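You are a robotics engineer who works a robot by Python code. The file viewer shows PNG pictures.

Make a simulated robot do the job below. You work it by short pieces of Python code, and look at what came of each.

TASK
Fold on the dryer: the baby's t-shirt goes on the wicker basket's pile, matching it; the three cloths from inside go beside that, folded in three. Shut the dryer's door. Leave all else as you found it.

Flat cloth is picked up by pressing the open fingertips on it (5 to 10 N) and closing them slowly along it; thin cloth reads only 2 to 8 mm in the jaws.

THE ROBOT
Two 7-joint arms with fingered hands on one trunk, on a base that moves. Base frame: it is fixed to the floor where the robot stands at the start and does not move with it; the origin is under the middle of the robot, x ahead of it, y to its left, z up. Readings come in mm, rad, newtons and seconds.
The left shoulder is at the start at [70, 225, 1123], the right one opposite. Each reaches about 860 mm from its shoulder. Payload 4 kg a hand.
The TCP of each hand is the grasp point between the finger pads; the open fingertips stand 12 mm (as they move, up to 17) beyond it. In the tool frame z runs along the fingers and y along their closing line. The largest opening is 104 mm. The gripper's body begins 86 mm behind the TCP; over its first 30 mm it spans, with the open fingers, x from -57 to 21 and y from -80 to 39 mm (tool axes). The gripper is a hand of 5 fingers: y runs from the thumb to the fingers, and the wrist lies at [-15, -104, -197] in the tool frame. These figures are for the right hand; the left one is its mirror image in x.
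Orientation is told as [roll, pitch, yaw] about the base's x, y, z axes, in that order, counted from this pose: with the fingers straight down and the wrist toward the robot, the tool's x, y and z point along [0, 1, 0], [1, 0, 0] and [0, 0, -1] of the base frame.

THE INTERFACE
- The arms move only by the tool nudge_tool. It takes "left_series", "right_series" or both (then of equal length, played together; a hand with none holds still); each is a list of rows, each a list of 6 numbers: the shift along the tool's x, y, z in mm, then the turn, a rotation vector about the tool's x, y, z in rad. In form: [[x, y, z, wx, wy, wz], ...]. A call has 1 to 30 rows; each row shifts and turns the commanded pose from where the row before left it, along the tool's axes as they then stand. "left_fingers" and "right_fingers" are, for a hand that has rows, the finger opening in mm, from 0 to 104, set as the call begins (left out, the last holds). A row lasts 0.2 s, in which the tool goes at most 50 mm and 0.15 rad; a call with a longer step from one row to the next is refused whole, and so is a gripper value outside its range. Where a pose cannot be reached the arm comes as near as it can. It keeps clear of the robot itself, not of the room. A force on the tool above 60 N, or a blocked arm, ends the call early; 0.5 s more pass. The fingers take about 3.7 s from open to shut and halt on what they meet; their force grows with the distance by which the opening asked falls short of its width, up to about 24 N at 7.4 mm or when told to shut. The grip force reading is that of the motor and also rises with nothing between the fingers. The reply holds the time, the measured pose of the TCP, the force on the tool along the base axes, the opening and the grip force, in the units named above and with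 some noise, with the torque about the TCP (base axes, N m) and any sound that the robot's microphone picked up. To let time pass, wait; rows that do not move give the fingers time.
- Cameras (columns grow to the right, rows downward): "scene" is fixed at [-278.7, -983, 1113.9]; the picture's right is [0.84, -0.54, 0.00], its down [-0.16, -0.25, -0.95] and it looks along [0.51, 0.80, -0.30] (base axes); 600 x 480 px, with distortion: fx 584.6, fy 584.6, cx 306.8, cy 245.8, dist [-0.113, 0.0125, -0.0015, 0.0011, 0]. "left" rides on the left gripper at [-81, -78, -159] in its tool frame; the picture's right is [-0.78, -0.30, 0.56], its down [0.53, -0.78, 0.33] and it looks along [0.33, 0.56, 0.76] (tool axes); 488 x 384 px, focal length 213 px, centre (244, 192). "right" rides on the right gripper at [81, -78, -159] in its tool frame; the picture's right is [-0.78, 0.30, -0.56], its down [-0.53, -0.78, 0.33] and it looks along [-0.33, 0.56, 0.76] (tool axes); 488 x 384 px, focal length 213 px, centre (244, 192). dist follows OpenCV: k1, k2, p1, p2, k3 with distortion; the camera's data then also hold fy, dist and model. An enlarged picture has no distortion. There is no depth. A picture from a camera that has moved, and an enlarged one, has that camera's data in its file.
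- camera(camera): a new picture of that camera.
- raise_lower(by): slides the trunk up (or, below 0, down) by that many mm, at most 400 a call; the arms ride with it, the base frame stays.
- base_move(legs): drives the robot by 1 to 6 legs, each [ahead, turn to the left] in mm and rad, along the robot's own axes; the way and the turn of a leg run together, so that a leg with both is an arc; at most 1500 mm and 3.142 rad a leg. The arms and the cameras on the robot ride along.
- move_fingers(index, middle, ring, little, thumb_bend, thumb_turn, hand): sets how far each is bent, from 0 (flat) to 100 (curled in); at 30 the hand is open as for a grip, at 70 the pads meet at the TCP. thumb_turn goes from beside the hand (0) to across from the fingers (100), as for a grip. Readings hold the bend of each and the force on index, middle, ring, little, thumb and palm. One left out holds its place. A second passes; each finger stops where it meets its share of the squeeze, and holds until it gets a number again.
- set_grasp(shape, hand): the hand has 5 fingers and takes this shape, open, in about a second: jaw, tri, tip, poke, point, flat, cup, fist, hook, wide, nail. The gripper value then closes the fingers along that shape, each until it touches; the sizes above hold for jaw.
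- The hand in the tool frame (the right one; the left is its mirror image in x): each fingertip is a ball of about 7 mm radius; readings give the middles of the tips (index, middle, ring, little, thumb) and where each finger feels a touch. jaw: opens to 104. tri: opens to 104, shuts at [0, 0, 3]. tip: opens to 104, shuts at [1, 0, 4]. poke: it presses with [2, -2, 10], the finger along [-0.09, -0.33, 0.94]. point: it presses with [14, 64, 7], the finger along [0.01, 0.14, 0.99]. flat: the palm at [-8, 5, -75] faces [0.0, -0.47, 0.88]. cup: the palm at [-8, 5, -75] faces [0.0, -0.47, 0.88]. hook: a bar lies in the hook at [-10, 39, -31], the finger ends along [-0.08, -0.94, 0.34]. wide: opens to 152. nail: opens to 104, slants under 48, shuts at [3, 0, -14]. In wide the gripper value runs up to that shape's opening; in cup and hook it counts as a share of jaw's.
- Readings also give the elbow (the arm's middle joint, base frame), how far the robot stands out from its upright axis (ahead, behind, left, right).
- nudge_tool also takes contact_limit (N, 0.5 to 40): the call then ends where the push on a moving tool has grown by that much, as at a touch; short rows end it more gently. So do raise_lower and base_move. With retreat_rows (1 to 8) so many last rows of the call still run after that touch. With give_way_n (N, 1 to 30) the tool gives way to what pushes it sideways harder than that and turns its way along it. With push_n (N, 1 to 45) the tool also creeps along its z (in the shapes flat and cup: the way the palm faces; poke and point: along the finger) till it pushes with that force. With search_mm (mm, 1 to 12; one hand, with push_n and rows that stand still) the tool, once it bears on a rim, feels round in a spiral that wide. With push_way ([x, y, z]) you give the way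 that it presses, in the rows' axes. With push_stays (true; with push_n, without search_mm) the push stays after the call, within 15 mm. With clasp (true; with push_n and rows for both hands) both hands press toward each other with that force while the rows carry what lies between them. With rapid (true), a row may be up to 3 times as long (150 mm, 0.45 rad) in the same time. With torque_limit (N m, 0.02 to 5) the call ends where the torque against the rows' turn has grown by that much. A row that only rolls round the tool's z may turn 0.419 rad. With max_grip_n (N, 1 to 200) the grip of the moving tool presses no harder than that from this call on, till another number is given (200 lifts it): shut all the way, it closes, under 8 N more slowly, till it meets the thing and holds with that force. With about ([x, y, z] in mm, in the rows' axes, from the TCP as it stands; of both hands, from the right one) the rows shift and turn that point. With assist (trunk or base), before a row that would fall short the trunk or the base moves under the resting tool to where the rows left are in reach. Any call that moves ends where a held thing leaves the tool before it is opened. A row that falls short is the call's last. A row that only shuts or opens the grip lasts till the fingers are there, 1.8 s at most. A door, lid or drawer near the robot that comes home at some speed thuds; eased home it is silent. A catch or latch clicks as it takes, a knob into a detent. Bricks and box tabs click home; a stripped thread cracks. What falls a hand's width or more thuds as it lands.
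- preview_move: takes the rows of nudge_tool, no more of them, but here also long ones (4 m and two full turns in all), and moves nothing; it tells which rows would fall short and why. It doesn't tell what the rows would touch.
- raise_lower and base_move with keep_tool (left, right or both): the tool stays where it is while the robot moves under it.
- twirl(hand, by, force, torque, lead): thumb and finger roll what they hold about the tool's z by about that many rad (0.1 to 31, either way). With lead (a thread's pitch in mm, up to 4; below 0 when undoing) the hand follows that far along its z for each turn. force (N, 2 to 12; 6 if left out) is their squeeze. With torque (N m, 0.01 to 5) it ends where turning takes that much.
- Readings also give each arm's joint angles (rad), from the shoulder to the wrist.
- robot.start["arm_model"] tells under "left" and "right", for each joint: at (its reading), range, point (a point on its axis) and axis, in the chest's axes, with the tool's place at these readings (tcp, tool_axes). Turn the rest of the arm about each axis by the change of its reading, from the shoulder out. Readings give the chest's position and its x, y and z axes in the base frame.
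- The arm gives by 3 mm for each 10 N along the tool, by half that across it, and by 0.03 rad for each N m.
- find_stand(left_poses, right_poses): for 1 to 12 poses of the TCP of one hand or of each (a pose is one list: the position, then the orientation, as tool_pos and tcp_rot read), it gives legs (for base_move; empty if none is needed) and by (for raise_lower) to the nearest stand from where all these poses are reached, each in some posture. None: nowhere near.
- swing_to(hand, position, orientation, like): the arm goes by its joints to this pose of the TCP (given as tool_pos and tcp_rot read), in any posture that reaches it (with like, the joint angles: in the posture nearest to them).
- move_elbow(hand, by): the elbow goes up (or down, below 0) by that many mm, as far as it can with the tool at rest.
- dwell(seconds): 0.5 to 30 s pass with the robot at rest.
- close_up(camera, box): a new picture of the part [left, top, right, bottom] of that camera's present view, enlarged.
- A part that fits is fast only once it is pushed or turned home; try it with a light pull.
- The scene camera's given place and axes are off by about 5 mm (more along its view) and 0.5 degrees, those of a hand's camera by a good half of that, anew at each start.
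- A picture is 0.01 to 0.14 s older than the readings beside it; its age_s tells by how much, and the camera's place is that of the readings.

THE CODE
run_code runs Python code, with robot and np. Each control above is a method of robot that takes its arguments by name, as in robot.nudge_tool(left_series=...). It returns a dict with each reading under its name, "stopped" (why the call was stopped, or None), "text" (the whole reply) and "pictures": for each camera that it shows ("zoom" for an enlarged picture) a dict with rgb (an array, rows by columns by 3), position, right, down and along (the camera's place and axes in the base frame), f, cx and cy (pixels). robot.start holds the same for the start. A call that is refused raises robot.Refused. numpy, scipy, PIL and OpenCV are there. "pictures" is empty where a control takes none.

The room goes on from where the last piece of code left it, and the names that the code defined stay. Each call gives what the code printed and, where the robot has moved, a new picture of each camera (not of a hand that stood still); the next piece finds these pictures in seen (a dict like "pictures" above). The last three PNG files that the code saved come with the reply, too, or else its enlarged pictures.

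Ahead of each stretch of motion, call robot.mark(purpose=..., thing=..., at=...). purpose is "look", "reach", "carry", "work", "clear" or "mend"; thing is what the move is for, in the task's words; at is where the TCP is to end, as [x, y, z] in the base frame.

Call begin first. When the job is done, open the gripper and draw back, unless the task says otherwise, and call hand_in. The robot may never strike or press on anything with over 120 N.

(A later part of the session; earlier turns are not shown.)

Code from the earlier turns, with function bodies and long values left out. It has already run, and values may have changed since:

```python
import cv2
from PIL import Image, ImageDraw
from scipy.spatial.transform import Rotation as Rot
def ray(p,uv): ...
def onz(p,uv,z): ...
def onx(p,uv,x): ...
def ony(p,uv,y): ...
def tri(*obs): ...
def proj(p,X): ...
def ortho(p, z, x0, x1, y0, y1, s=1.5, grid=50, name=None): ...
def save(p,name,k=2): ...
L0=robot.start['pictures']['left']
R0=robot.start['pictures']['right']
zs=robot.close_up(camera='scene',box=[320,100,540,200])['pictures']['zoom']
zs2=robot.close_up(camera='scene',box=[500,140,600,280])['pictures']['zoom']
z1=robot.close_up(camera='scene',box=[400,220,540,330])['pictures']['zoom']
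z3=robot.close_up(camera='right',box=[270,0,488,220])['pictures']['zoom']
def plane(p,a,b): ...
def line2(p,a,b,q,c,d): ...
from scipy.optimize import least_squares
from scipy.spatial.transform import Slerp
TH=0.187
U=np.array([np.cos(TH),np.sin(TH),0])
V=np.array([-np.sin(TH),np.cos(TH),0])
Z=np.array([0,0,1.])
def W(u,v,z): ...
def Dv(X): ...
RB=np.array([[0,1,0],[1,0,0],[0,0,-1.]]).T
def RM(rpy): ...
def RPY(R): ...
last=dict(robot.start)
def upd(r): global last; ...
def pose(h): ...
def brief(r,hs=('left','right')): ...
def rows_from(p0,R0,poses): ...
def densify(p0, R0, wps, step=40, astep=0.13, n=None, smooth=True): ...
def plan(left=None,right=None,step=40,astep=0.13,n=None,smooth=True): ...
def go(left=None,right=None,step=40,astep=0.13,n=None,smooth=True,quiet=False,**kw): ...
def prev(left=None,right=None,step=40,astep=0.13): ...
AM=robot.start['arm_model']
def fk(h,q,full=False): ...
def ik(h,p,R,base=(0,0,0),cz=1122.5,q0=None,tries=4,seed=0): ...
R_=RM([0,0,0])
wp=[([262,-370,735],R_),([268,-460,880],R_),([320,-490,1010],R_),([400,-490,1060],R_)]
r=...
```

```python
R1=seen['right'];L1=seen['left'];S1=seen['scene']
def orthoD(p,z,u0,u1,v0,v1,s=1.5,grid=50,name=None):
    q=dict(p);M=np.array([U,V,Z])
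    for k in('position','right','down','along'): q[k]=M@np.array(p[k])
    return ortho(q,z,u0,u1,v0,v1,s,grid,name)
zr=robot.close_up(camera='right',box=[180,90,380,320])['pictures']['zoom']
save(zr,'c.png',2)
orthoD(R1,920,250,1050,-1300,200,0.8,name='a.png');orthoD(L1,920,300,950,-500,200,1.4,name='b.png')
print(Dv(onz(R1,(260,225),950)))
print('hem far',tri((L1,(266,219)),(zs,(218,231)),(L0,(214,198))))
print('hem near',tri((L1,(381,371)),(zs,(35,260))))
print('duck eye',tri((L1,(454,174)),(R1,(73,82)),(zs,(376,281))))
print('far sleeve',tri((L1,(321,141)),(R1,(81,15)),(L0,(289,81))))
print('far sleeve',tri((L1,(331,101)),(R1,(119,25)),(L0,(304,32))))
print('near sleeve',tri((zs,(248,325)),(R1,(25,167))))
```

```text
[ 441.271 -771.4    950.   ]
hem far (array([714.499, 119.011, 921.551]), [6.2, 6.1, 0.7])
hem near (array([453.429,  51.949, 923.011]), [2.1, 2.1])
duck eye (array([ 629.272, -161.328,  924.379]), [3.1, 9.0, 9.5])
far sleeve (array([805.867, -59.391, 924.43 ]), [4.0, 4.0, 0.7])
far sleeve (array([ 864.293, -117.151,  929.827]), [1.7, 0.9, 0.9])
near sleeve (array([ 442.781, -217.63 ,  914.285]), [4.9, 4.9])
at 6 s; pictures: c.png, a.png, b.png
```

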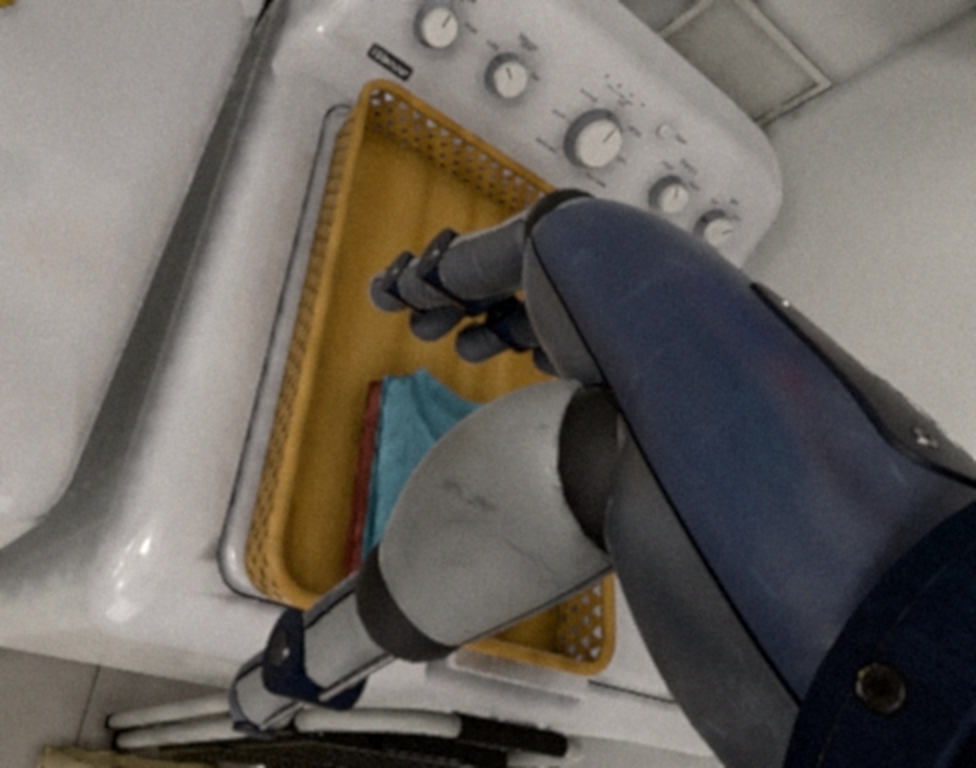

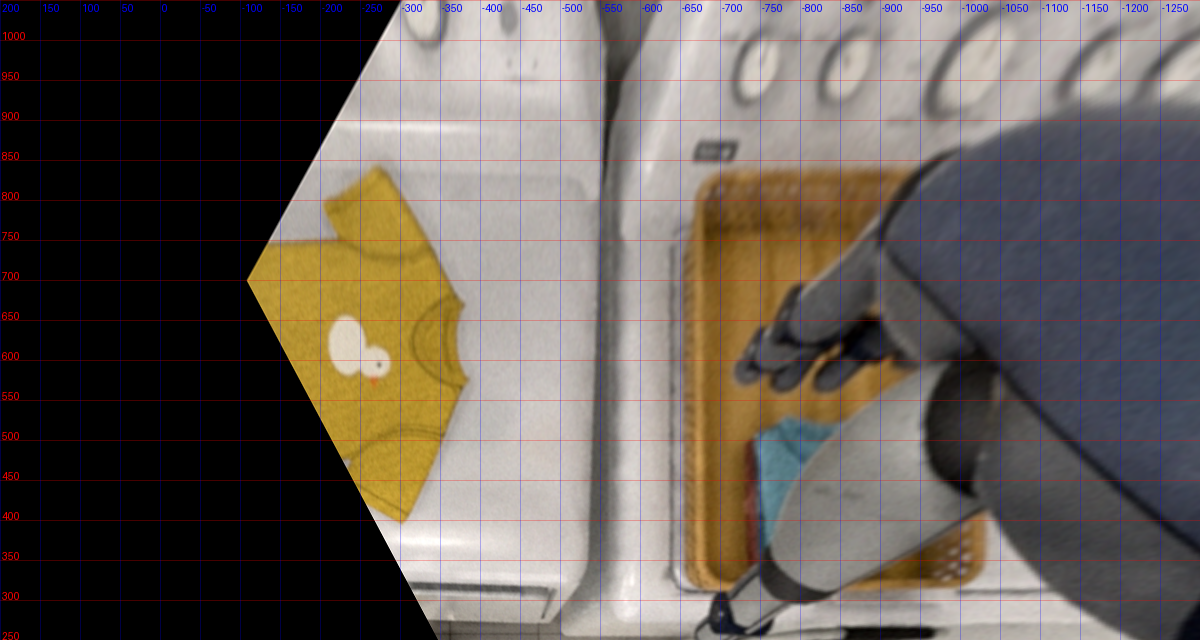

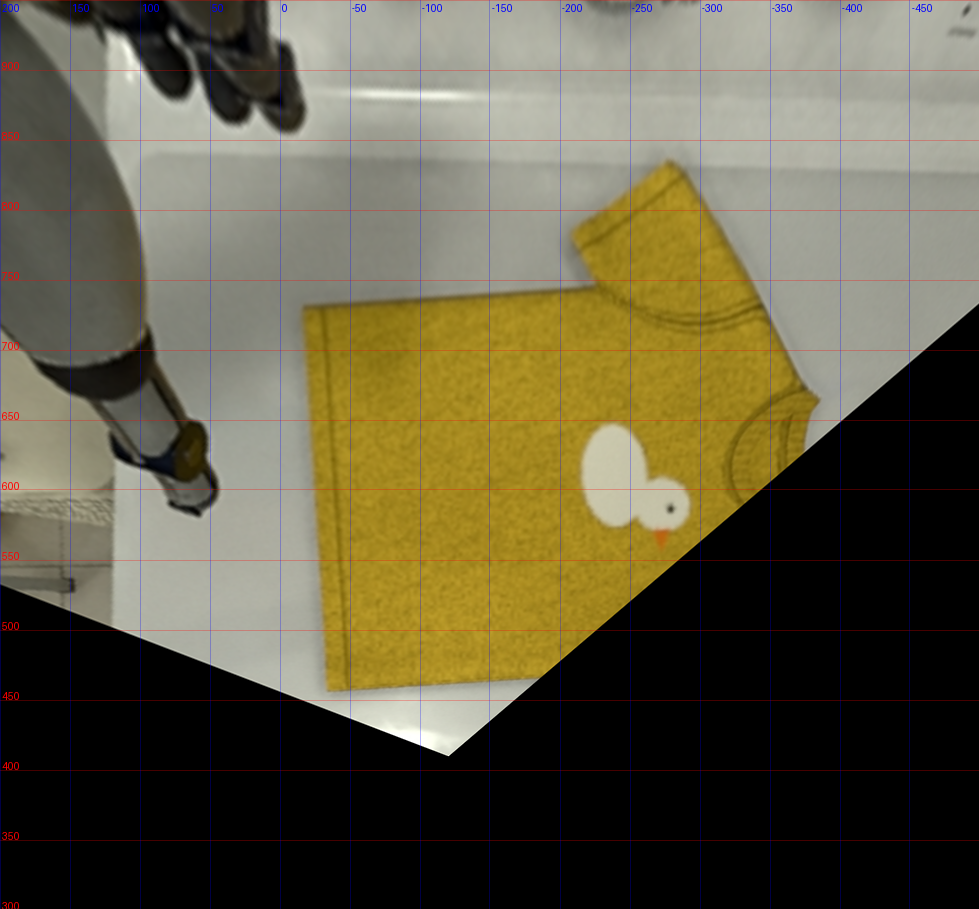

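```python
def camrel(h,p):
    P,R=pose(h);return {k:R.T@(np.array(p[k])-(P if k=='position' else 0)) for k in('position','right','down','along')}
CAM={'left':camrel('left',L1),'right':camrel('right',R1)}
def camat(h,P,R):
    d={k:R@v+(np.array(P) if k=='position' else 0) for k,v in CAM[h].items()};d.update(f=212.8,cx=244,cy=192);return d
mask=np.zeros((384,488),np.uint8)
cv2.fillPoly(mask,[np.array([(243,175),(262,158),(303,145),(345,160),(430,235),(488,225),(488,384),(372,384),(345,320),(315,268),(250,292),(208,312),(200,295),(245,255),(262,220),(290,203),(255,192)])],255)
free=cv2.distanceTransform(cv2.copyMakeBorder(255-mask,1,1,1,1,cv2.BORDER_CONSTANT,value=0),cv2.DIST_L2,5)[1:-1,1:-1]
def vis(h,P,R,pts):
    uv=proj(camat(h,P,R),pts)
    if h=='left': uv[:,0]=488-uv[:,0]
    o=[]
    for u,v in uv:
        o.append(free[int(v),int(u)] if 0<=u<488 and 0<=v<384 else -1)
    return np.array(o),uv
pts=np.array([W(u,v,930) for u in(340,440,540) for v in(-730,-840,-950)])
res=[]
for x in range(380,560,40):
 for y in range(-800,-560,40):
  for z in (1100,1150,1200):
   for yaw in(-.9,-.6,-.3,0):
    for roll in(0,-.3,-.6):
     for pitch in(0,-.3,.3):
      R=RM([roll,pitch,yaw]);P=np.array([x,y,z]);w=P+R@[-15,-104,-197]
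      if np.linalg.norm(w-[70,-225,1282])>600: continue
      o,uv=vis('right',P,R,pts)
      if o.min()>5: res.append((cv2.contourArea(cv2.convexHull(uv.astype(np.float32))),o.min(),x,y,z,roll,pitch,yaw))
res.sort(reverse=True)
for a in res[:15]:print(a)
```

```text
(26665.026160540503, np.float32(17.0), 540, -720, 1100, -0.6, 0, -0.6)
(26306.308938260947, np.float32(8.0), 500, -760, 1100, -0.3, 0, -0.6)
(25889.914977487002, np.float32(23.0), 500, -720, 1100, -0.6, 0, -0.6)
(25164.757600740697, np.float32(10.596899), 540, -720, 1100, -0.3, -0.3, -0.6)
(24594.046299540096, np.float32(11.0), 460, -760, 1100, -0.3, 0, -0.6)
(24172.07016188628, np.float32(9.390699), 540, -760, 1100, 0, -0.3, -0.3)
(24119.06732554466, np.float32(9.0), 500, -720, 1100, -0.6, -0.3, -0.3)
(24035.728922886752, np.float32(7.0), 460, -800, 1100, -0.3, 0, -0.3)
(23738.439739974132, np.float32(14.581398), 460, -720, 1100, -0.3, 0.3, -0.9)
(23315.51106518849, np.float32(23.0), 540, -720, 1100, -0.6, 0, -0.3)
(23030.436137042263, np.float32(14.0), 420, -760, 1100, -0.3, 0, -0.6)
(22847.558907306142, np.float32(7.0), 500, -760, 1100, 0, -0.3, -0.6)
(22807.044315638013, np.float32(9.0), 500, -680, 1100, -0.6, 0, -0.9)
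(22698.415038901658, np.float32(12.0), 540, -720, 1100, -0.3, 0, -0.9)
(22663.736270824244, np.float32(7.0), 500, -760, 1100, 0, 0, -0.9)
at 6 s; pictures: none, as the robot has not moved
```

```python
wp=[([490,-715,1125],RM([-0.5,0,-0.5]))]
r=robot.preview_move(**plan(right=wp));print(r['text'][:200])
if 'every row is in reach' in r['text']:
    robot.mark(purpose='look',thing="the wicker basket's pile",at=[490,-715,1125])
    r=go(right=wp)
```

```text
every row is in reach
right fingertips at the last pose, as now bent (base frame): [[543.0, -739.0, 1121.0], [536.0, -753.0, 1128.0], [530.0, -764.0, 1140.0], [526.0, -766.0, 1164.0], [438.0, -687.0, 
t 8.2 stopped None
right [ 490.9 -714.5 1125.7] D [ 349.5 -793.3 1125.7] [-0.503 -0.002 -0.499] F [-0.9, -0.1, -0.4] open 103.6 grip 0.2 ff [0.0, 0.0, 0.0, 0.0, 0.0, 0.0] elb [130.0, -548.0, 1317.0]
at 8 s; pictures: scene, right
```

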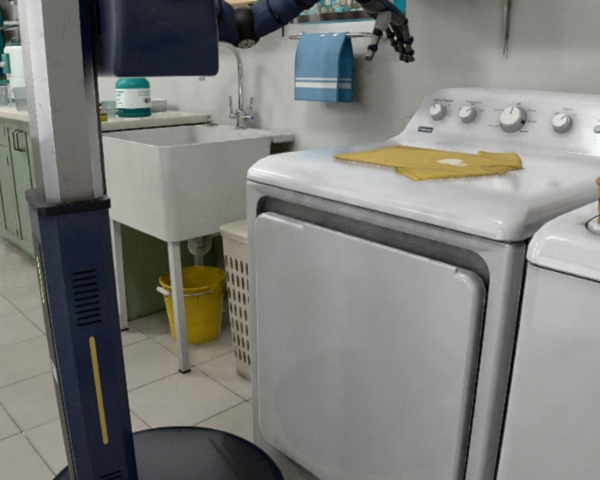

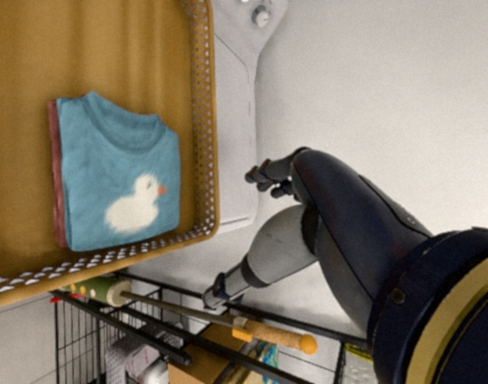

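```python
R2=seen['right']
zp=robot.close_up(camera='right',box=[20,70,220,270])['pictures']['zoom']
save(zp,'c.png',2)
print('collar left',tri((R2,(92,91)),(zr,(423/2,369/2))))
print('red corner',tri((R2,(49,101)),(zr,(371/2,382/2))))
print('rim corner near right',tri((R2,(214,236)),(zr,(603/2,668/2))))
print('rim corner near left',tri((zs2,(508,140)),(zr,(285/2,600/2))))
for X in [tri((R2,(92,91)),(zr,(423/2,369/2)))[0],tri((R2,(49,101)),(zr,(371/2,382/2)))[0],tri((R2,(214,236)),(zr,(603/2,668/2)))[0]]: print(Dv(X))
orthoD(R2,935,250,700,-1100,-650,2,name='a.png');
```

```text
collar left (array([ 629.303, -642.309,  971.217]), [1.7, 1.7])
red corner (array([ 611.48 , -617.945,  941.417]), [1.3, 1.3])
rim corner near right (array([ 478.409, -854.364,  990.145]), [1.8, 1.8])
rim corner near left (array([ 416.774, -587.032,  982.508]), [8.0, 8.0])
[ 498.919 -748.106  971.217]
[ 485.936 -720.853  941.417]
[ 311.232 -928.411  990.145]
at 8 s; pictures: c.png, a.png
```

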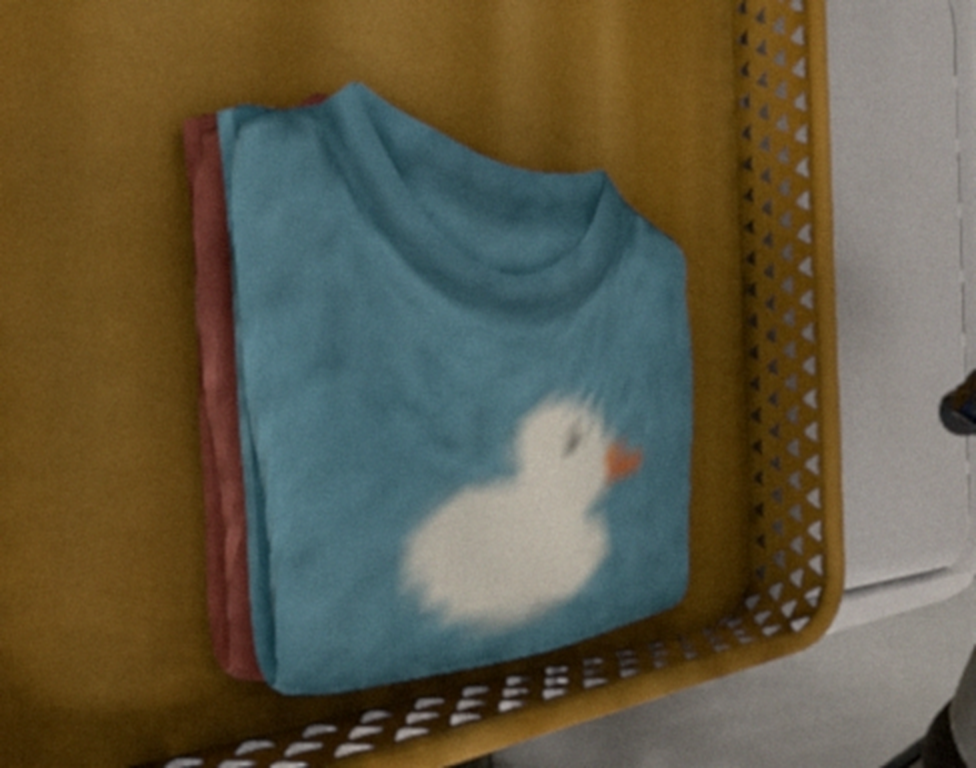

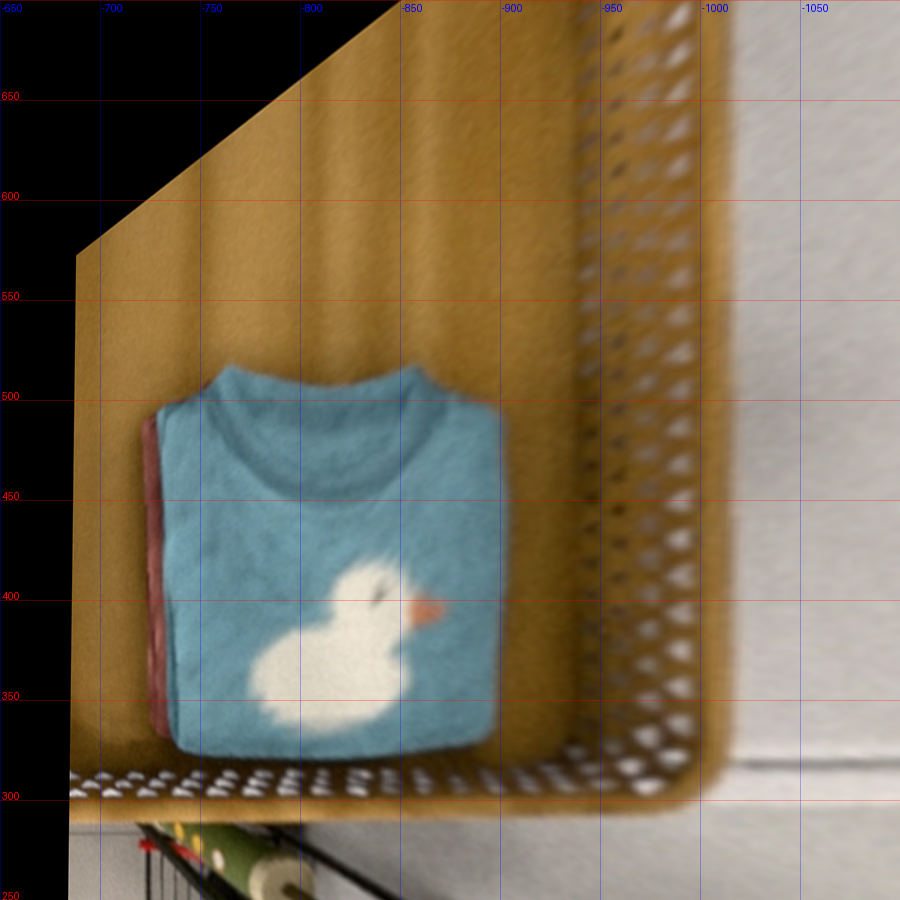

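```python
def T(name,*obs):
    X,e=tri(*obs);print(name,'D',Dv(X).round(1),e);return X
T('lip right',(z1,(236,208)),(z3,(406,293)),(R1,(124,246)))
T('stick end',(R0,(243,320)),(R1,(146,318)))
T('green corner',(R0,(257,358)),(R1,(156,346)))
T('ladder foot',(R0,(262,304)),(R1,(168,306)))
T('handle tip',(R2,(310,345)),(R1,(290,392)))
T('green top',(R2,(122,293)),(R1,(228,362)))
save(R1,'a.png',2.5)
zd=robot.close_up(camera='scene',box=[230,180,550,480])['pictures']['zoom'];save(zd,'b.png',1.6)
save(R2,'c.png',2.5)
```

```text
lip right D [ 321.4 -469.7  811.2] [27.0, 7.5, 28.0]
stick end D [ 133.8 -778.    15.5] [1.9, 1.9]
green corner D [  13.2 -872.5   10.5] [5.0, 5.0]
ladder foot D [ 204.  -878.4    3.2] [0.4, 0.4]
handle tip D [ 211.8 -759.2 1155.4] [70.2, 70.2]
green top D [   50.2 -1056.3   453.4] [8.3, 8.3]
at 8 s; pictures: a.png, b.png, c.png
```

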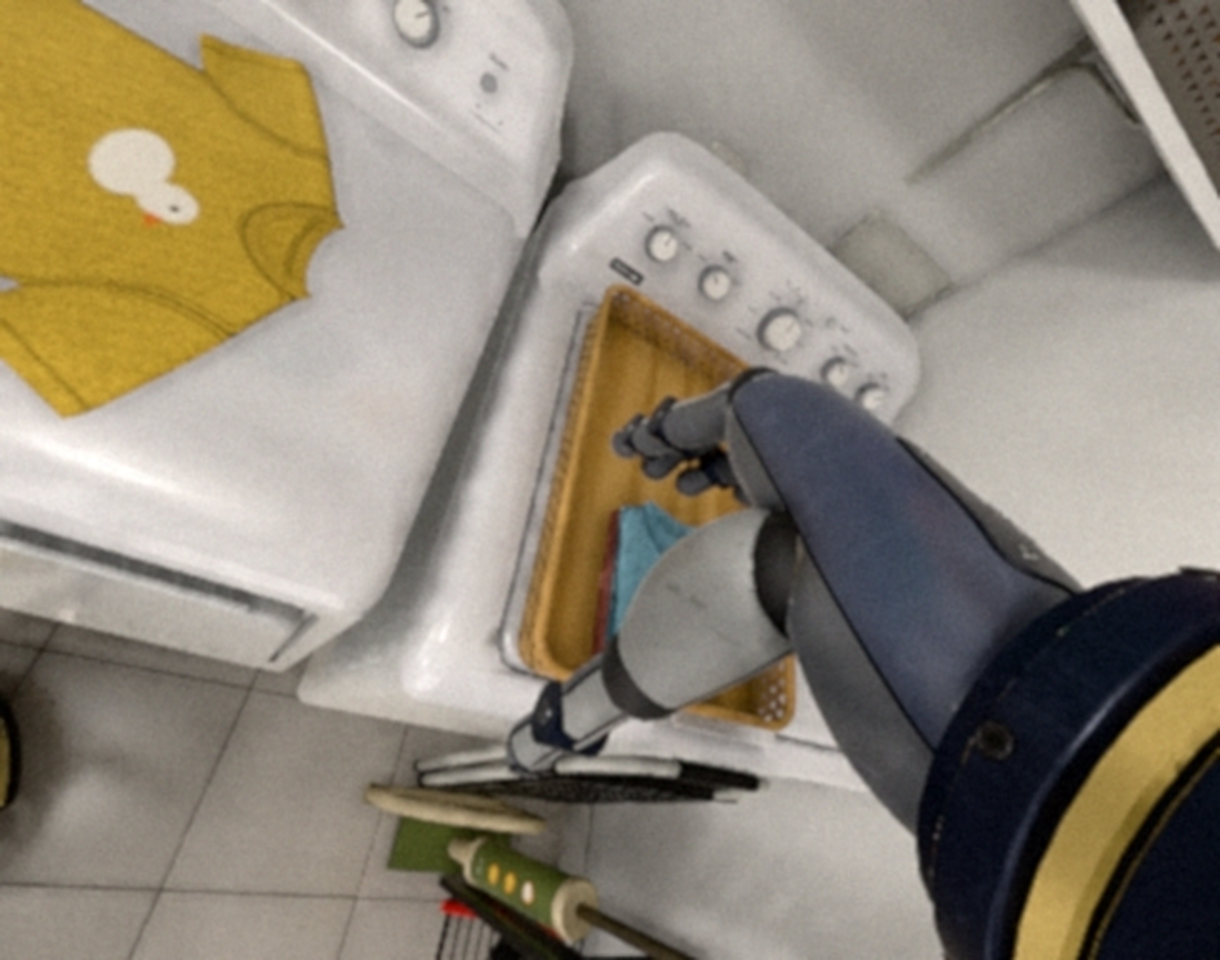

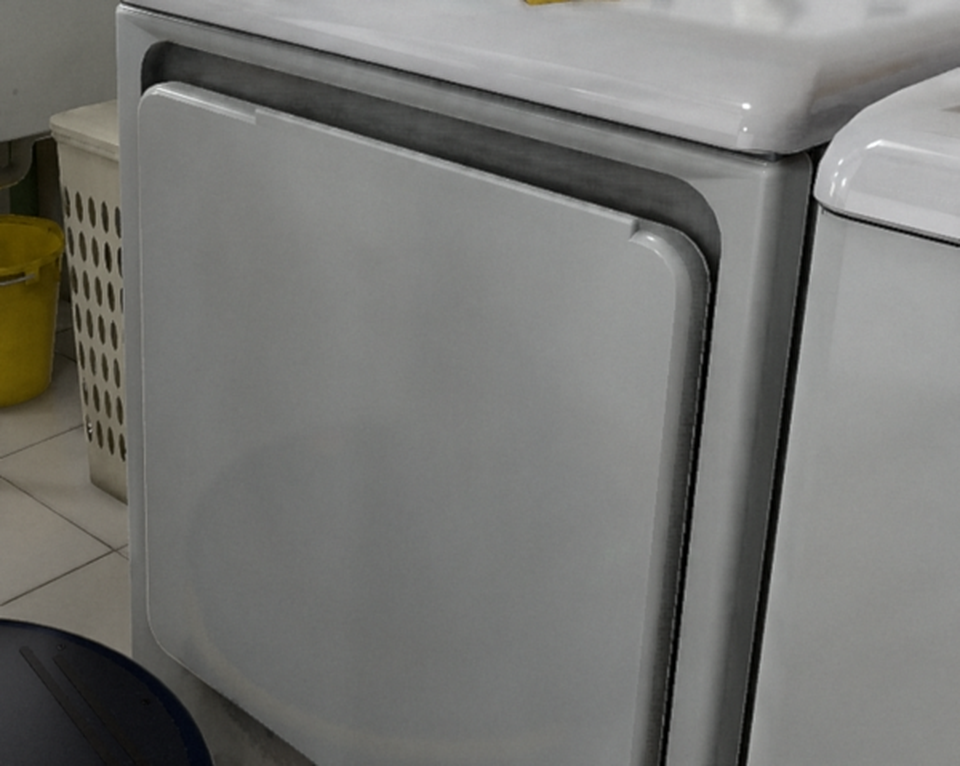

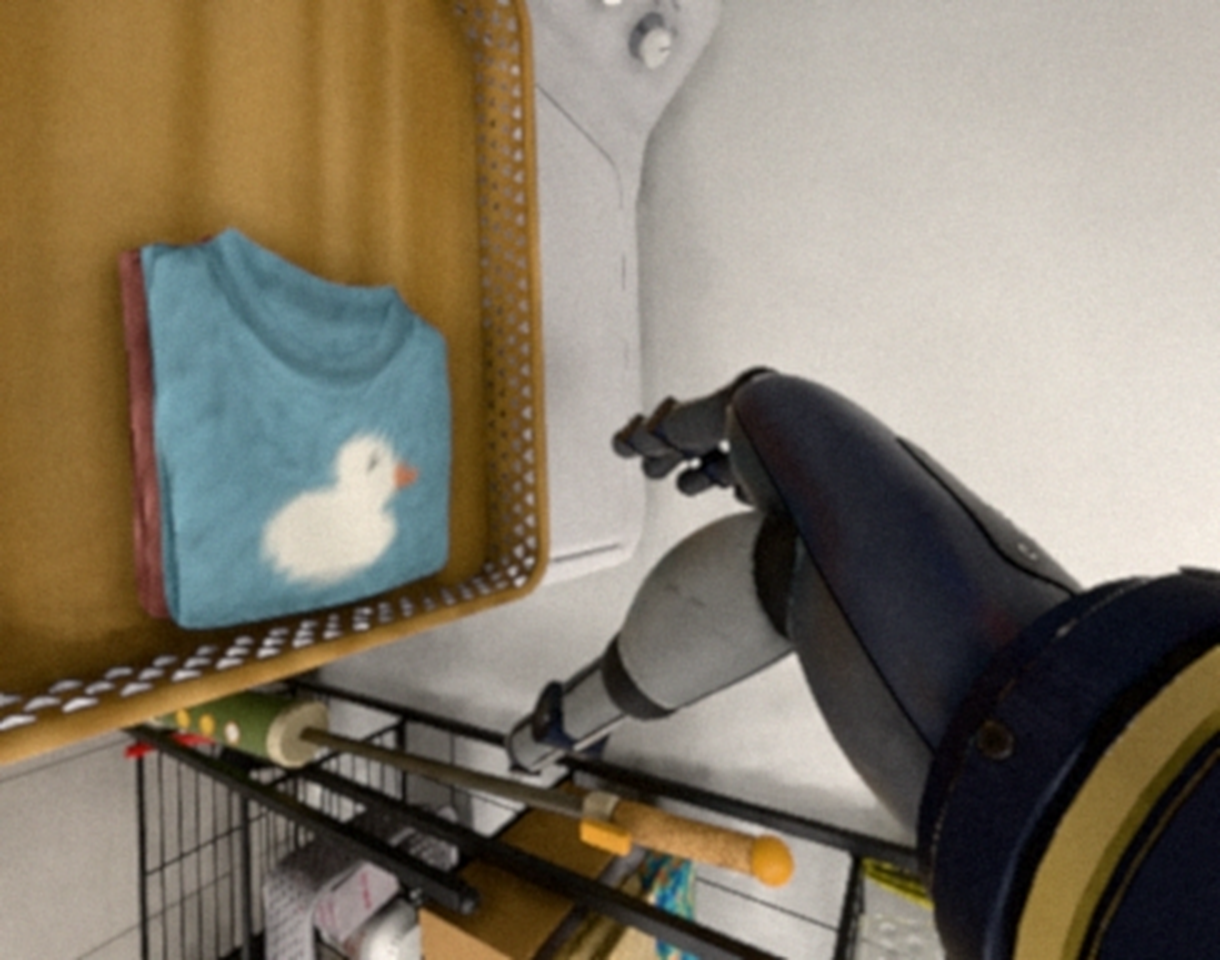

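```python
def RD(yaw=0,pitch=0,roll=0): return RM([roll,pitch,yaw+TH])
def BD(u,v,h): p=W(u,v,0);return (p[0],p[1],h+TH)
def chk(h,uvz,R,base,cz):
    q,e,m,el=ik(h,W(*uvz),R,base,cz,tries=3);print(h,np.round(uvz),'err %.1f margin %.2f'%(e,m),'q',q.round(2),'elbow',Dv(el).round())
for hd,cz in ((0.3,1282),):
    b=BD(10,-370,hd)
    chk('left',(516,-52,922),RD(.066),b,cz);chk('right',(535,-347,922),RD(.066),b,cz)
    for rot in (0.8,1.05):
        a=np.array([np.cos(rot),np.sin(rot)]);bb=np.array([np.sin(rot),-np.cos(rot)]);c=np.array([610,-260])
        print('rot',rot)
        for aa,z,p in ((-40,1240,0),(110,1080,0),(-55,930,-.55)):
            chk('left',(*(c-158*bb+aa*a),z),RD(rot,p),b,cz);chk('right',(*(c+138*bb+aa*a),z),RD(rot,p),b,cz)
print('place')
for hd in (-0.2,-0.5):
    b=BD(10,-370,hd)
    for u,z,p in ((510,1130,0),(355,975,-.4)):
        chk('left',(u,-750,z),RD(0,p,-.4),b,1282);chk('right',(u,-860,z),RD(0,p,.4),b,1282)
```

```text
left [516 -52 922] err 0.0 margin 0.77 q [ 0.91  0.73 -1.19  1.75  0.64 -1.09  0.81] elbow [ 149.  124. 1129.]
right [ 535 -347  922] err 0.0 margin 0.51 q [ 1.05  0.68 -1.5   1.98  0.45 -1.49  1.59] elbow [ 424. -678. 1150.]
rot 0.8
left [ 469. -179. 1240.] err 0.0 margin 0.41 q [ 2.27  0.31 -1.85  1.84  1.59 -1.6   1.92] elbow [ 224.   18. 1483.]
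right [ 681. -385. 1240.] err 0.0 margin 0.69 q [ 1.71  0.77 -1.3   1.43  1.51 -1.31  0.17] elbow [ 443. -698. 1322.]
left [ 573.  -71. 1080.] err 0.0 margin 0.44 q [ 1.6   0.46 -1.62  1.58  0.95 -1.57  1.64] elbow [ 264.   77. 1289.]
right [ 786. -277. 1080.] err 0.0 margin 0.67 q [ 1.42  0.28 -1.13  0.71  1.26 -1.07 -0.15] elbow [ 470. -539. 1242.]
left [ 458. -189.  930.] err 0.0 margin 0.34 q [ 0.1  -0.06 -0.86  1.81 -1.12 -1.53  1.18] elbow [  64. -154.  957.]
right [ 671. -396.  930.] err 0.0 margin 0.89 q [ 0.47  0.85 -0.76  1.62  0.87 -0.28  0.07] elbow [ 326. -757. 1085.]
rot 1.05
left [ 453. -216. 1240.] err 0.0 margin 0.35 q [ 2.35  0.13 -1.9   1.75  1.78 -1.66  2.18] elbow [ 232.  -40. 1508.]
right [ 710. -363. 1240.] err 0.0 margin 0.68 q [ 1.69  0.64 -1.27  1.15  1.65 -1.33 -0.23] elbow [ 458. -656. 1322.]
left [ 528.  -86. 1080.] err 0.0 margin 0.41 q [ 1.82  0.4  -1.91  1.7   1.19 -1.6   2.05] elbow [ 268.   60. 1354.]
right [ 784. -233. 1080.] err 3.6 margin 0.10 q [ 1.53 -0.02 -0.97  0.13  1.38 -1.08 -0.72] elbow [ 452. -446. 1279.]
left [ 446. -229.  930.] err 0.0 margin 0.14 q [ 0.13 -0.26 -0.9   1.59 -1.29 -1.76  1.32] elbow [  90. -215.  971.]
right [ 702. -376.  930.] err 0.0 margin 1.17 q [ 0.99  0.87 -1.4   1.31 -0.4   0.27  1.57] elbow [ 398. -735. 1159.]
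place
left [ 510 -750 1130] err 0.0 margin 0.07 q [ 1.61 -0.34 -1.54  1.07  0.91 -1.3   1.83] elbow [ 396. -349. 1295.]
right [ 510 -860 1130] err 0.0 margin 0.80 q [ 1.05  1.15 -0.76  1.44  1.68 -1.21  0.09] elbow [ 108. -921. 1221.]
left [ 355 -750  975] err 22.4 margin 0.03 q [ 0.73 -0.37 -1.57  1.41 -0.38 -1.59  1.84] elbow [ 291. -339. 1058.]
right [ 355 -860  975] err 0.0 margin 0.69 q [ 0.21  1.72 -0.99  1.83  0.66  0.44  1.05] elbow [ -28. -927. 1317.]
left [ 510 -750 1130] err 0.0 margin 0.49 q [ 1.63  0.09 -1.58  1.44  0.9  -1.45  2.04] elbow [ 473. -356. 1302.]
right [ 510 -860 1130] err 0.0 margin 0.78 q [ 1.34  0.65 -1.03  1.12  1.64 -1.22 -0.01] elbow [ 110. -893. 1230.]
left [ 355 -750  975] err 0.0 margin 0.13 q [ 0.47 -0.27 -1.21  1.53 -0.73 -1.64  1.63] elbow [ 260. -370. 1007.]
right [ 355 -860  975] err 0.0 margin 0.83 q [ 0.25  0.98 -0.36  1.68  1.82 -0.72 -0.54] elbow [-109. -870. 1104.]
at 8 s; pictures: none, as the robot has not moved
```

```python
def basepose():
    x,y,h=last['robot x, y, heading'];d=Dv([x,y,0]);return np.array([d[0],d[1],h-TH])
wl=[([490,150,1130],RM([0,0,-.23]))];wr=[([460,-560,1150],RM([-.2,0,-.35])),([450,-170,1130],RM([0,0,-.23]))]
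r=robot.preview_move(**plan(left=wl,right=wr));print(r['text'][:100])
assert 'every row is in reach' in r['text']
tb=W(10,-370,0);hb=TH+.35
robot.mark(purpose='reach',thing="the baby's t-shirt",at=list(tb+Rot.from_euler('z',hb).apply([450,-170,1130])))
r=go(left=wl,right=wr,left_fingers=48,right_fingers=48)
x,y,h=last['robot x, y, heading'];d=tb[:2]-[x,y];h1=np.arctan2(d[1],d[0])
legs=[[0,float(h1-h)],[float(np.linalg.norm(d)),0],[0,float(hb-h1)]];print(legs)
r=upd(robot.base_move(legs=legs));brief(r);print(basepose(),r['stands out'])
```

```text
every row is in reach
left fingertips at the last pose, as now bent (base frame): [[544.0, 131.0, 11
t 12.1 stopped None
left [ 489.7  151.  1130.2] D [ 509.2   57.3 1130.2] [-0.002 -0.003 -0.227] F [-0.7, 0.2, 2.0] open 48.3 grip 0.1 ff [0.0, 0.0, 0.1, 0.0, 0.1, 0.0] elb [293.0, 450.0, 1187.0]
right [ 448.9 -169.5 1130.9] D [ 409.6 -250.  1130.9] [ 0.002  0.004 -0.229] F [-1.5, -1.9, 0.5] open 47.9 grip 0.1 ff [0.1, 0.0, 0.0, 0.1, 0.1, 0.0] elb [270.0, -447.0, 1422.9]
[[0, -1.3544627751342577], [370.60868889365787, 0], [0, 1.8904627751342578]]
t 22.4 stopped None
left [ 417.7    2.5 1129.9] D [ 410.9  -75.2 1129.9] [-0.004 -0.003  0.288] F [-1.2, 1.1, 2.9] open 48.3 grip 0.0 ff [0.1, 0.1, 0.0, 0.1, 0.0, 0.0] elb [99.0, 165.0, 1187.0]
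right [ 540.5 -297.4 1130.9] D [ 475.8 -392.7 1130.9] [0.002 0.002 0.284] F [-0.8, -1.6, -0.3] open 47.9 grip 0.0 ff [0.0, 0.0, 0.0, 0.1, 0.0, 0.0] elb [521.0, -627.0, 1424.0]
[  -2.602 -377.904    0.327] [560.0, 270.0, 530.0, 520.0]
at 22 s; pictures: scene, right, left
```

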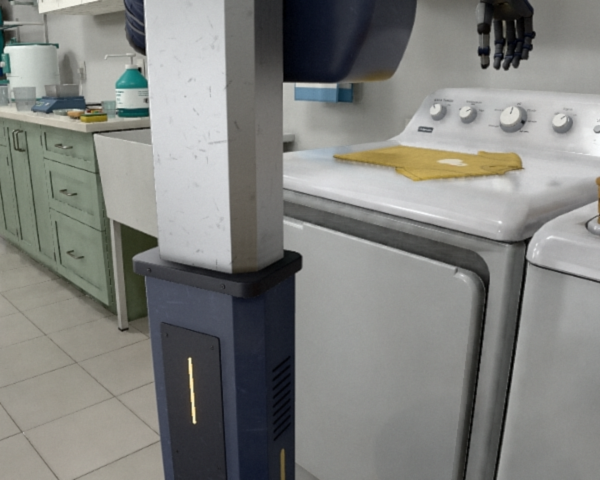

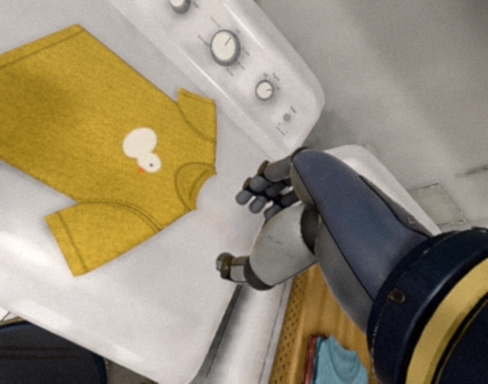

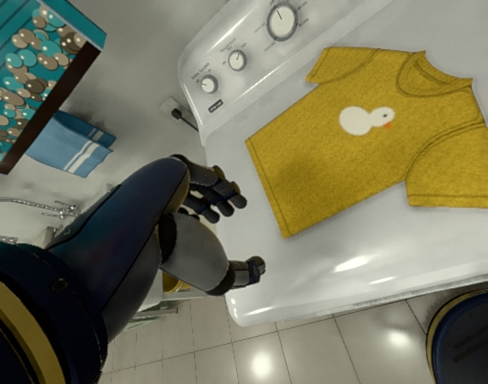

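```python
R3=seen['right'];L3=seen['left']
T('hem far',(L3,(245,141)),(R3,(78,24)),(L1,(266,219)))
T('hem near',(L3,(285,238)),(L1,(381,371)))
T('eye',(L3,(386,115)),(R3,(152,165)))
T('collar far',(L3,(425,50)),(R3,(216,174)))
T('collar near',(L3,(473,79)),(R3,(196,210)))
T('sleeve near low',(L3,(409,206)),(R3,(44,217)))
T('sleeve far low',(L3,(306,80)),(R3,(180,88)))
a=orthoD(L3,921,350,900,-480,50,1.5);b=orthoD(R3,921,350,900,-480,50,1.5)
Image.fromarray(np.hstack([a,b])).save('a.png')
print(last['left_fingertips'],last['right_fingertips'])
```

```text
hem far D [723.4 -20.2 929.6] [2.4, 1.5, 2.3]
hem near D [457.5 -36.6 927.9] [0.5, 0.5]
eye D [ 584.2 -275.6  928.7] [0.6, 0.6]
collar far D [ 660.1 -378.9  927.4] [0.9, 0.9]
collar near D [ 566.2 -385.5  925.3] [0.3, 0.3]
sleeve near low D [ 431.4 -225.   927.7] [0.3, 0.3]
sleeve far low D [ 782.5 -205.9  924.3] [1.7, 1.7]
[[-6.2, 31.1, 3.7], [11.2, 31.3, 3.5], [26.5, 32.1, -0.3], [42.1, 33.8, -11.7], [0.0, -31.3, 3.1]] [[6.0, 31.4, 4.9], [-10.4, 30.7, 3.4], [-27.2, 32.1, 0.0], [-41.9, 34.5, -12.5], [1.3, -32.4, 2.4]]
at 22 s; pictures: a.png
```

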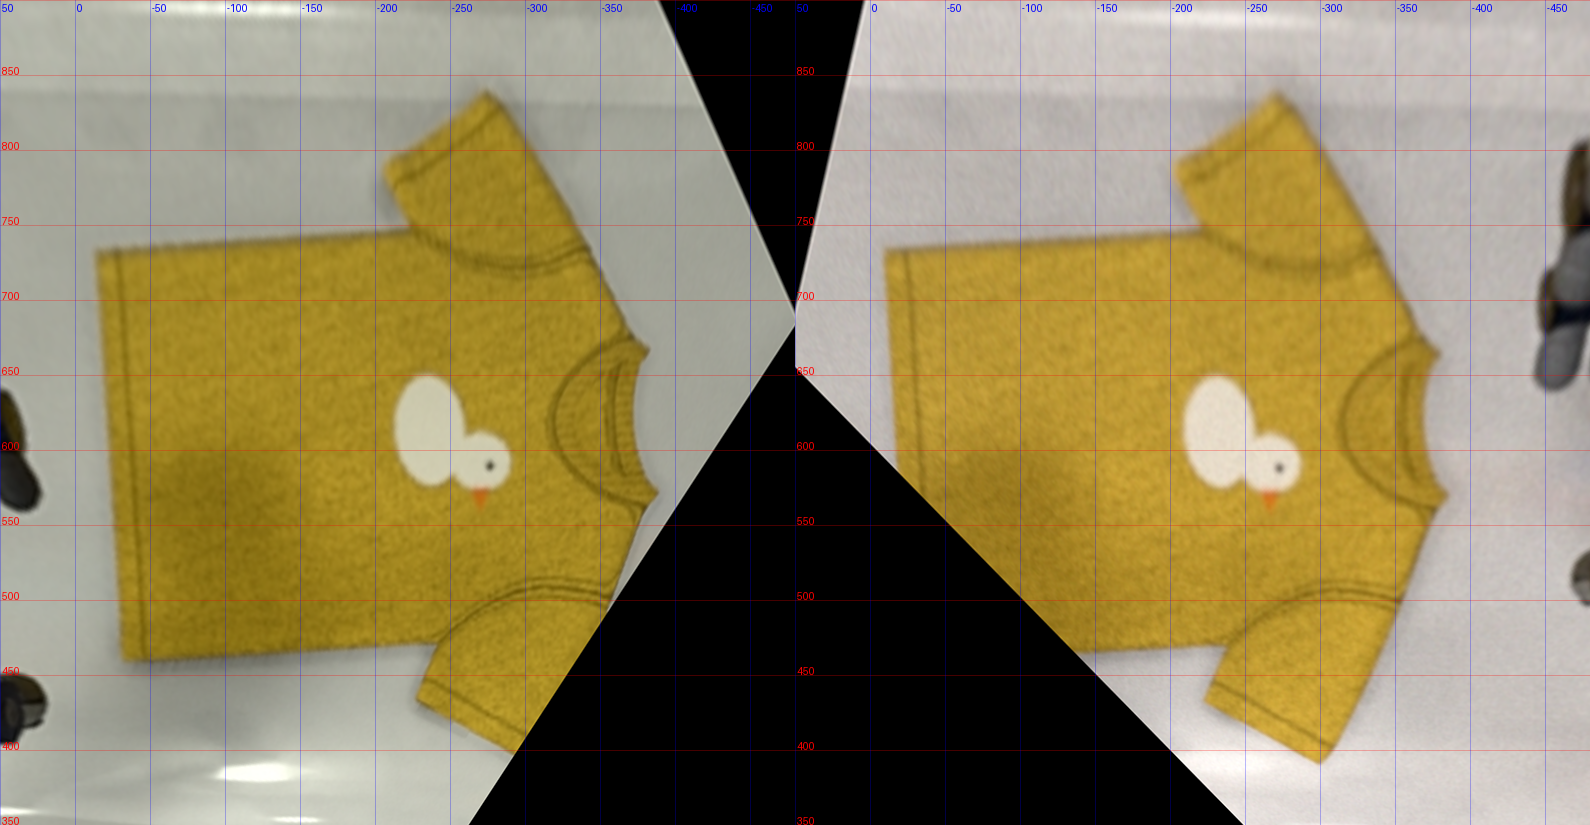

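```python
Rp=RD(.062)
pl=W(513.5,-54,950);pr=W(531,-336,950)
wl=[(pl+[0,0,50],Rp),(pl,Rp)];wr=[(pr+[0,0,50],Rp),(pr,Rp)]
r=robot.preview_move(**plan(left=wl,right=wr));print(r['text'][:100])
assert 'every row is in reach' in r['text']
robot.mark(purpose='reach',thing="the baby's t-shirt",at=list(pl-[0,0,15]))
r=go(left=wl,right=wr,step=35)
```

```text
right hand would fall short: row 4, 5, 6 (row 4: joint 1, 2 at its end (1 is at the shoulder); short
Traceback (most recent call last):
  File "code18", line 6, in <module>
    assert 'every row is in reach' in r['text']
           ^^^^^^^^^^^^^^^^^^^^^^^^^^^^^^^^^^^^
AssertionError
at 22 s; pictures: scene
```

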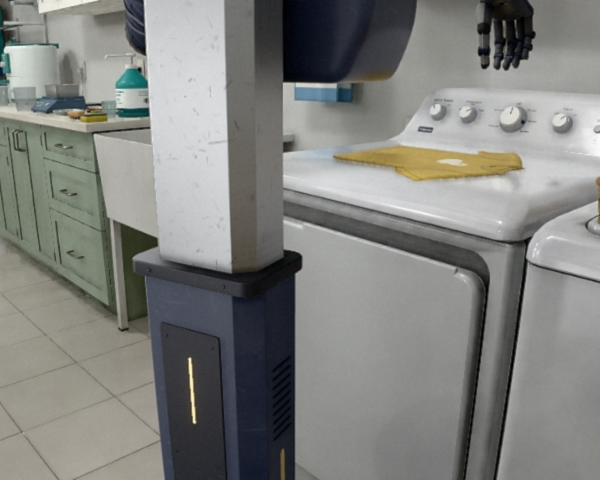

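```python
print(r['text']);print(last['right_joint angles'],last['left_joint angles'],last['right_elbow'])
b=tuple(last['robot x, y, heading']);cz=last['chest position'][2]
P,R=pose('right')
for k in range(6): print(ik('right',P,R,b,cz,q0=np.array([.5+.3*k,1.0,-1.3,2,1,-1.5,1]),tries=1))
```

```text
right hand would fall short: row 4, 5, 6 (row 4: joint 1, 2 at its end (1 is at the shoulder); short by 19.0 mm and 0.0 rad; another posture of the arm reaches the last pose; with assist the robot looks for a place from which the rows are in reach)
left fingertips at the last pose, as now bent (base frame): [[547.0, 43.0, 946.0], [542.0, 59.0, 946.0], [539.0, 75.0, 951.0], [538.0, 90.0, 963.0], [485.0, 33.0, 947.0]]
right fingertips at the last pose, as now bent (base frame): [[612.0, -219.0, 946.0], [616.0, -235.0, 946.0], [621.0, -251.0, 950.0], [627.0, -265.0, 962.0], [553.0, -240.0, 947.0]]
[-0.913, 2.354, 1.031, 2.344, 1.211, -1.328, 1.806] [1.112, 0.796, -0.869, 2.203, 0.958, -1.665, 0.894] [521.0, -627.0, 1424.0]
(array([ 1.86 ,  0.87 , -1.704,  2.347,  1.127, -1.587,  1.705]), np.float64(0.05139547257999769), np.float64(0.16647725510654698), array([ 547.836, -634.021, 1344.593]))
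(array([ 1.919,  0.864, -1.768,  2.347,  1.141, -1.55 ,  1.722]), np.float64(0.012973127726948318), np.float64(0.16646539905108382), array([ 545.123, -634.003, 1356.794]))
(array([ 1.919,  0.864, -1.768,  2.347,  1.141, -1.55 ,  1.722]), np.float64(0.01297308885002685), np.float64(0.16646540084233186), array([ 545.124, -634.003, 1356.792]))
(array([ 1.919,  0.864, -1.768,  2.347,  1.141, -1.55 ,  1.722]), np.float64(0.012973105991824642), np.float64(0.16646540012113675), array([ 545.124, -634.003, 1356.793]))
(array([ 1.919,  0.863, -1.768,  2.347,  1.141, -1.55 ,  1.722]), np.float64(0.012973006868099154), np.float64(0.16646538431998614), array([ 545.12 , -634.003, 1356.808]))
(array([ 1.919,  0.864, -1.768,  2.347,  1.141, -1.55 ,  1.722]), np.float64(0.012973100296599422), np.float64(0.16646540033306767), array([ 545.124, -634.003, 1356.793]))
at 22 s; pictures: none, as the robot has not moved
```

```python
def world(h,q):
    x,y,hh=last['robot x, y, heading'];Rb=Rot.from_euler('z',hh).as_matrix();o=np.array(last['chest position'])
    P,R,pts=fk(h,q,True);return Rb@P+o,Rb@R,pts@Rb.T+o
def simswing(h,q1,n=8):
    q0=np.array(last[h+'_joint angles'])
    for t in np.linspace(0,1,n+1):
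        P,R,pts=world(h,q0+(q1-q0)*t);print('%.2f'%t,'tcp',Dv(P).round(),'elbow',Dv(pts[3]).round(),'wrist',Dv(pts[5]).round())
tgt=W(531,-336,1020)
q1,e,m,el=ik('right',tgt,Rp,b,cz,q0=np.array([1.1,.7,-1.5,2,.5,-1.5,1.6]),tries=1);print(q1,e,m)
simswing('right',q1)
```

```text
[ 1.502  0.68  -1.707  2.053  0.795 -1.513  1.715] 0.005415762227397609 0.4599273488263491
0.00 tcp [ 476. -392. 1131.] elbow [ 395. -713. 1424.] wrist [ 374. -418. 1329.]
0.12 tcp [ 538. -508. 1155.] elbow [ 336. -784. 1429.] wrist [ 416. -496. 1342.]
0.25 tcp [ 556. -602. 1149.] elbow [ 285. -839. 1395.] wrist [ 436. -574. 1336.]
0.38 tcp [ 552. -645. 1110.] elbow [ 258. -869. 1333.] wrist [ 445. -623. 1305.]
0.50 tcp [ 547. -624. 1058.] elbow [ 264. -871. 1264.] wrist [ 455. -626. 1262.]
0.62 tcp [ 544. -553. 1018.] elbow [ 300. -844. 1210.] wrist [ 466. -582. 1226.]
0.75 tcp [ 538. -462. 1003.] elbow [ 355. -794. 1187.] wrist [ 468. -506. 1211.]
0.88 tcp [ 528. -382. 1006.] elbow [ 411. -731. 1205.] wrist [ 453. -423. 1213.]
1.00 tcp [ 529. -334. 1020.] elbow [ 450. -663. 1261.] wrist [ 426. -356. 1217.]
at 22 s; pictures: none, as the robot has not moved
```

```python
tgt=W(531,-336,1035)
r=upd(robot.swing_to(hand='right',position=[float(a) for a in tgt],orientation=[float(a) for a in RPY(Rp)],like=[float(a) for a in q1]));brief(r);print(r['right_joint angles'])
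wl=[(pl+[0,0,50],Rp),(pl,Rp)];wr=[(pr,Rp)]
r=robot.preview_move(**plan(left=wl,right=wr));print(r['text'][:300])
assert 'every row is in reach' in r['text']
r=go(left=wl,right=wr,step=35)
```

```text
t 27.7 stopped None
left [ 418.     2.3 1129.9] D [ 411.1  -75.5 1129.9] [-0.002 -0.004  0.286] F [0.1, -0.1, 0.0] open 48.3 grip 0.1 ff [0.0, 0.0, 0.0, 0.1, 0.0, 0.0] elb [99.0, 165.0, 1189.0]
right [ 585.2 -230.6 1034.5] D [ 532.1 -335.4 1034.5] [0.002 0.    0.246] F [0.2, -1.5, 0.7] open 47.9 grip 0.1 ff [0.0, 0.0, 0.0, 0.1, 0.0, 0.0] elb [564.0, -571.0, 1251.0]
[1.452, 0.688, -1.604, 2.054, 0.794, -1.567, 1.656]
every row is in reach
left fingertips at the last pose, as now bent (base frame): [[546.0, 43.0, 946.0], [542.0, 59.0, 946.0], [539.0, 75.0, 950.0], [537.0, 90.0, 962.0], [485.0, 33.0, 947.0]]
right fingertips at the last pose, as now bent (base frame): [[612.0, -219.0, 946.0], [616.0, -235.0, 946.0
t 30.2 stopped None
left [514.7  41.1 949.7] D [513.4 -55.3 949.7] [-0.002  0.     0.253] F [-0.1, 1.7, 1.8] open 48.4 grip 0.1 ff [0.0, 0.0, 0.0, 0.1, 0.0, 0.0] elb [116.0, 126.0, 1114.0]
right [ 583.9 -231.6  949.7] D [ 530.7 -336.1  949.7] [0.002 0.002 0.255] F [0.5, -2.1, 1.8] open 47.9 grip 0.0 ff [0.0, 0.0, 0.0, 0.0, 0.0, 0.1] elb [559.0, -568.0, 1214.0]
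at 30 s; pictures: scene, right, left
```

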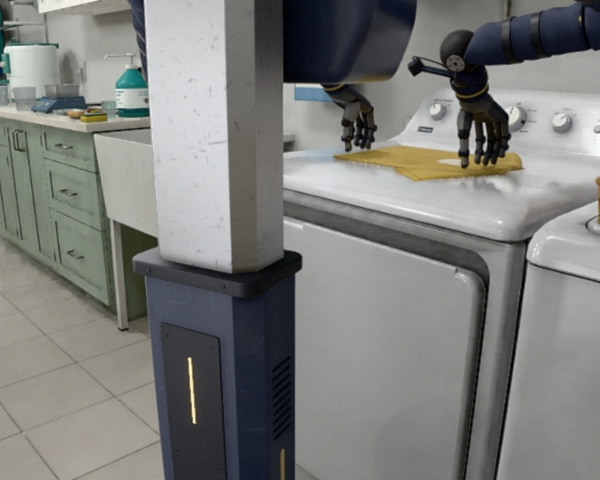

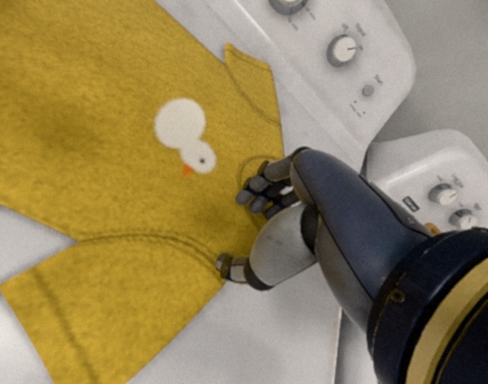

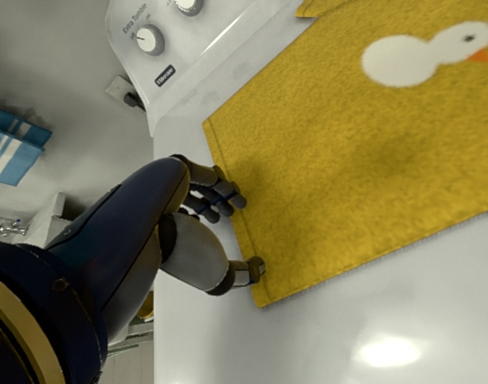

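```python
robot.mark(purpose='work',thing="the baby's t-shirt",at=list(W(513.5,-54,932)))
z6=[[0,0,0,0,0,0]]
r=upd(robot.nudge_tool(left_series=z6*8,right_series=z6*8,push_n=7));brief(r);print(r['text'][-600:])
```

```text
t 32.2 stopped None
left [515.  41. 942.] D [513.6 -55.5 942. ] [-0.002  0.     0.253] F [0.2, 0.6, 3.3] open 48.4 grip 0.1 ff [0.0, 0.0, 0.0, 0.0, 0.0, 0.1] elb [116.0, 125.0, 1111.0]
right [ 583.5 -231.6  938. ] D [ 530.3 -336.   938. ] [ 0.003 -0.002  0.255] F [-0.4, -1.9, 5.0] open 48.1 grip 0.2 ff [0.1, 0.0, 0.1, 0.1, 0.1, 0.0] elb [557.0, -567.0, 1207.0]
ertips: [[6.0, 31.4, 4.9], [-10.4, 30.7, 3.4], [-26.9, 31.2, 0.0], [-41.9, 34.5, -12.5], [1.3, -32.4, 2.4]]
right_joint angles: [1.304, 0.66, -1.733, 1.965, 0.59, -1.428, 1.738]
right_elbow: [557.0, -567.0, 1207.0]
left joints allow a turn about the tool's z of: [2.269, -1.396]
right joints allow a turn about the tool's z of: [1.571, -1.222]
trunk travel left (down, up): [-777.0, 163.0]
robot x, y, heading: [67.7, -371.8, 0.514]
stands out: [660.0, 270.0, 490.0, 480.0]
chest position: [65.4, -371.1, 1281.4]
chest axes: [[0.8715, 0.4904, 0.0003], [-0.4904, 0.8715, -0.0002], [-0.0004, 0.0, 1.0]]
at 32 s; pictures: scene, right, left
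```

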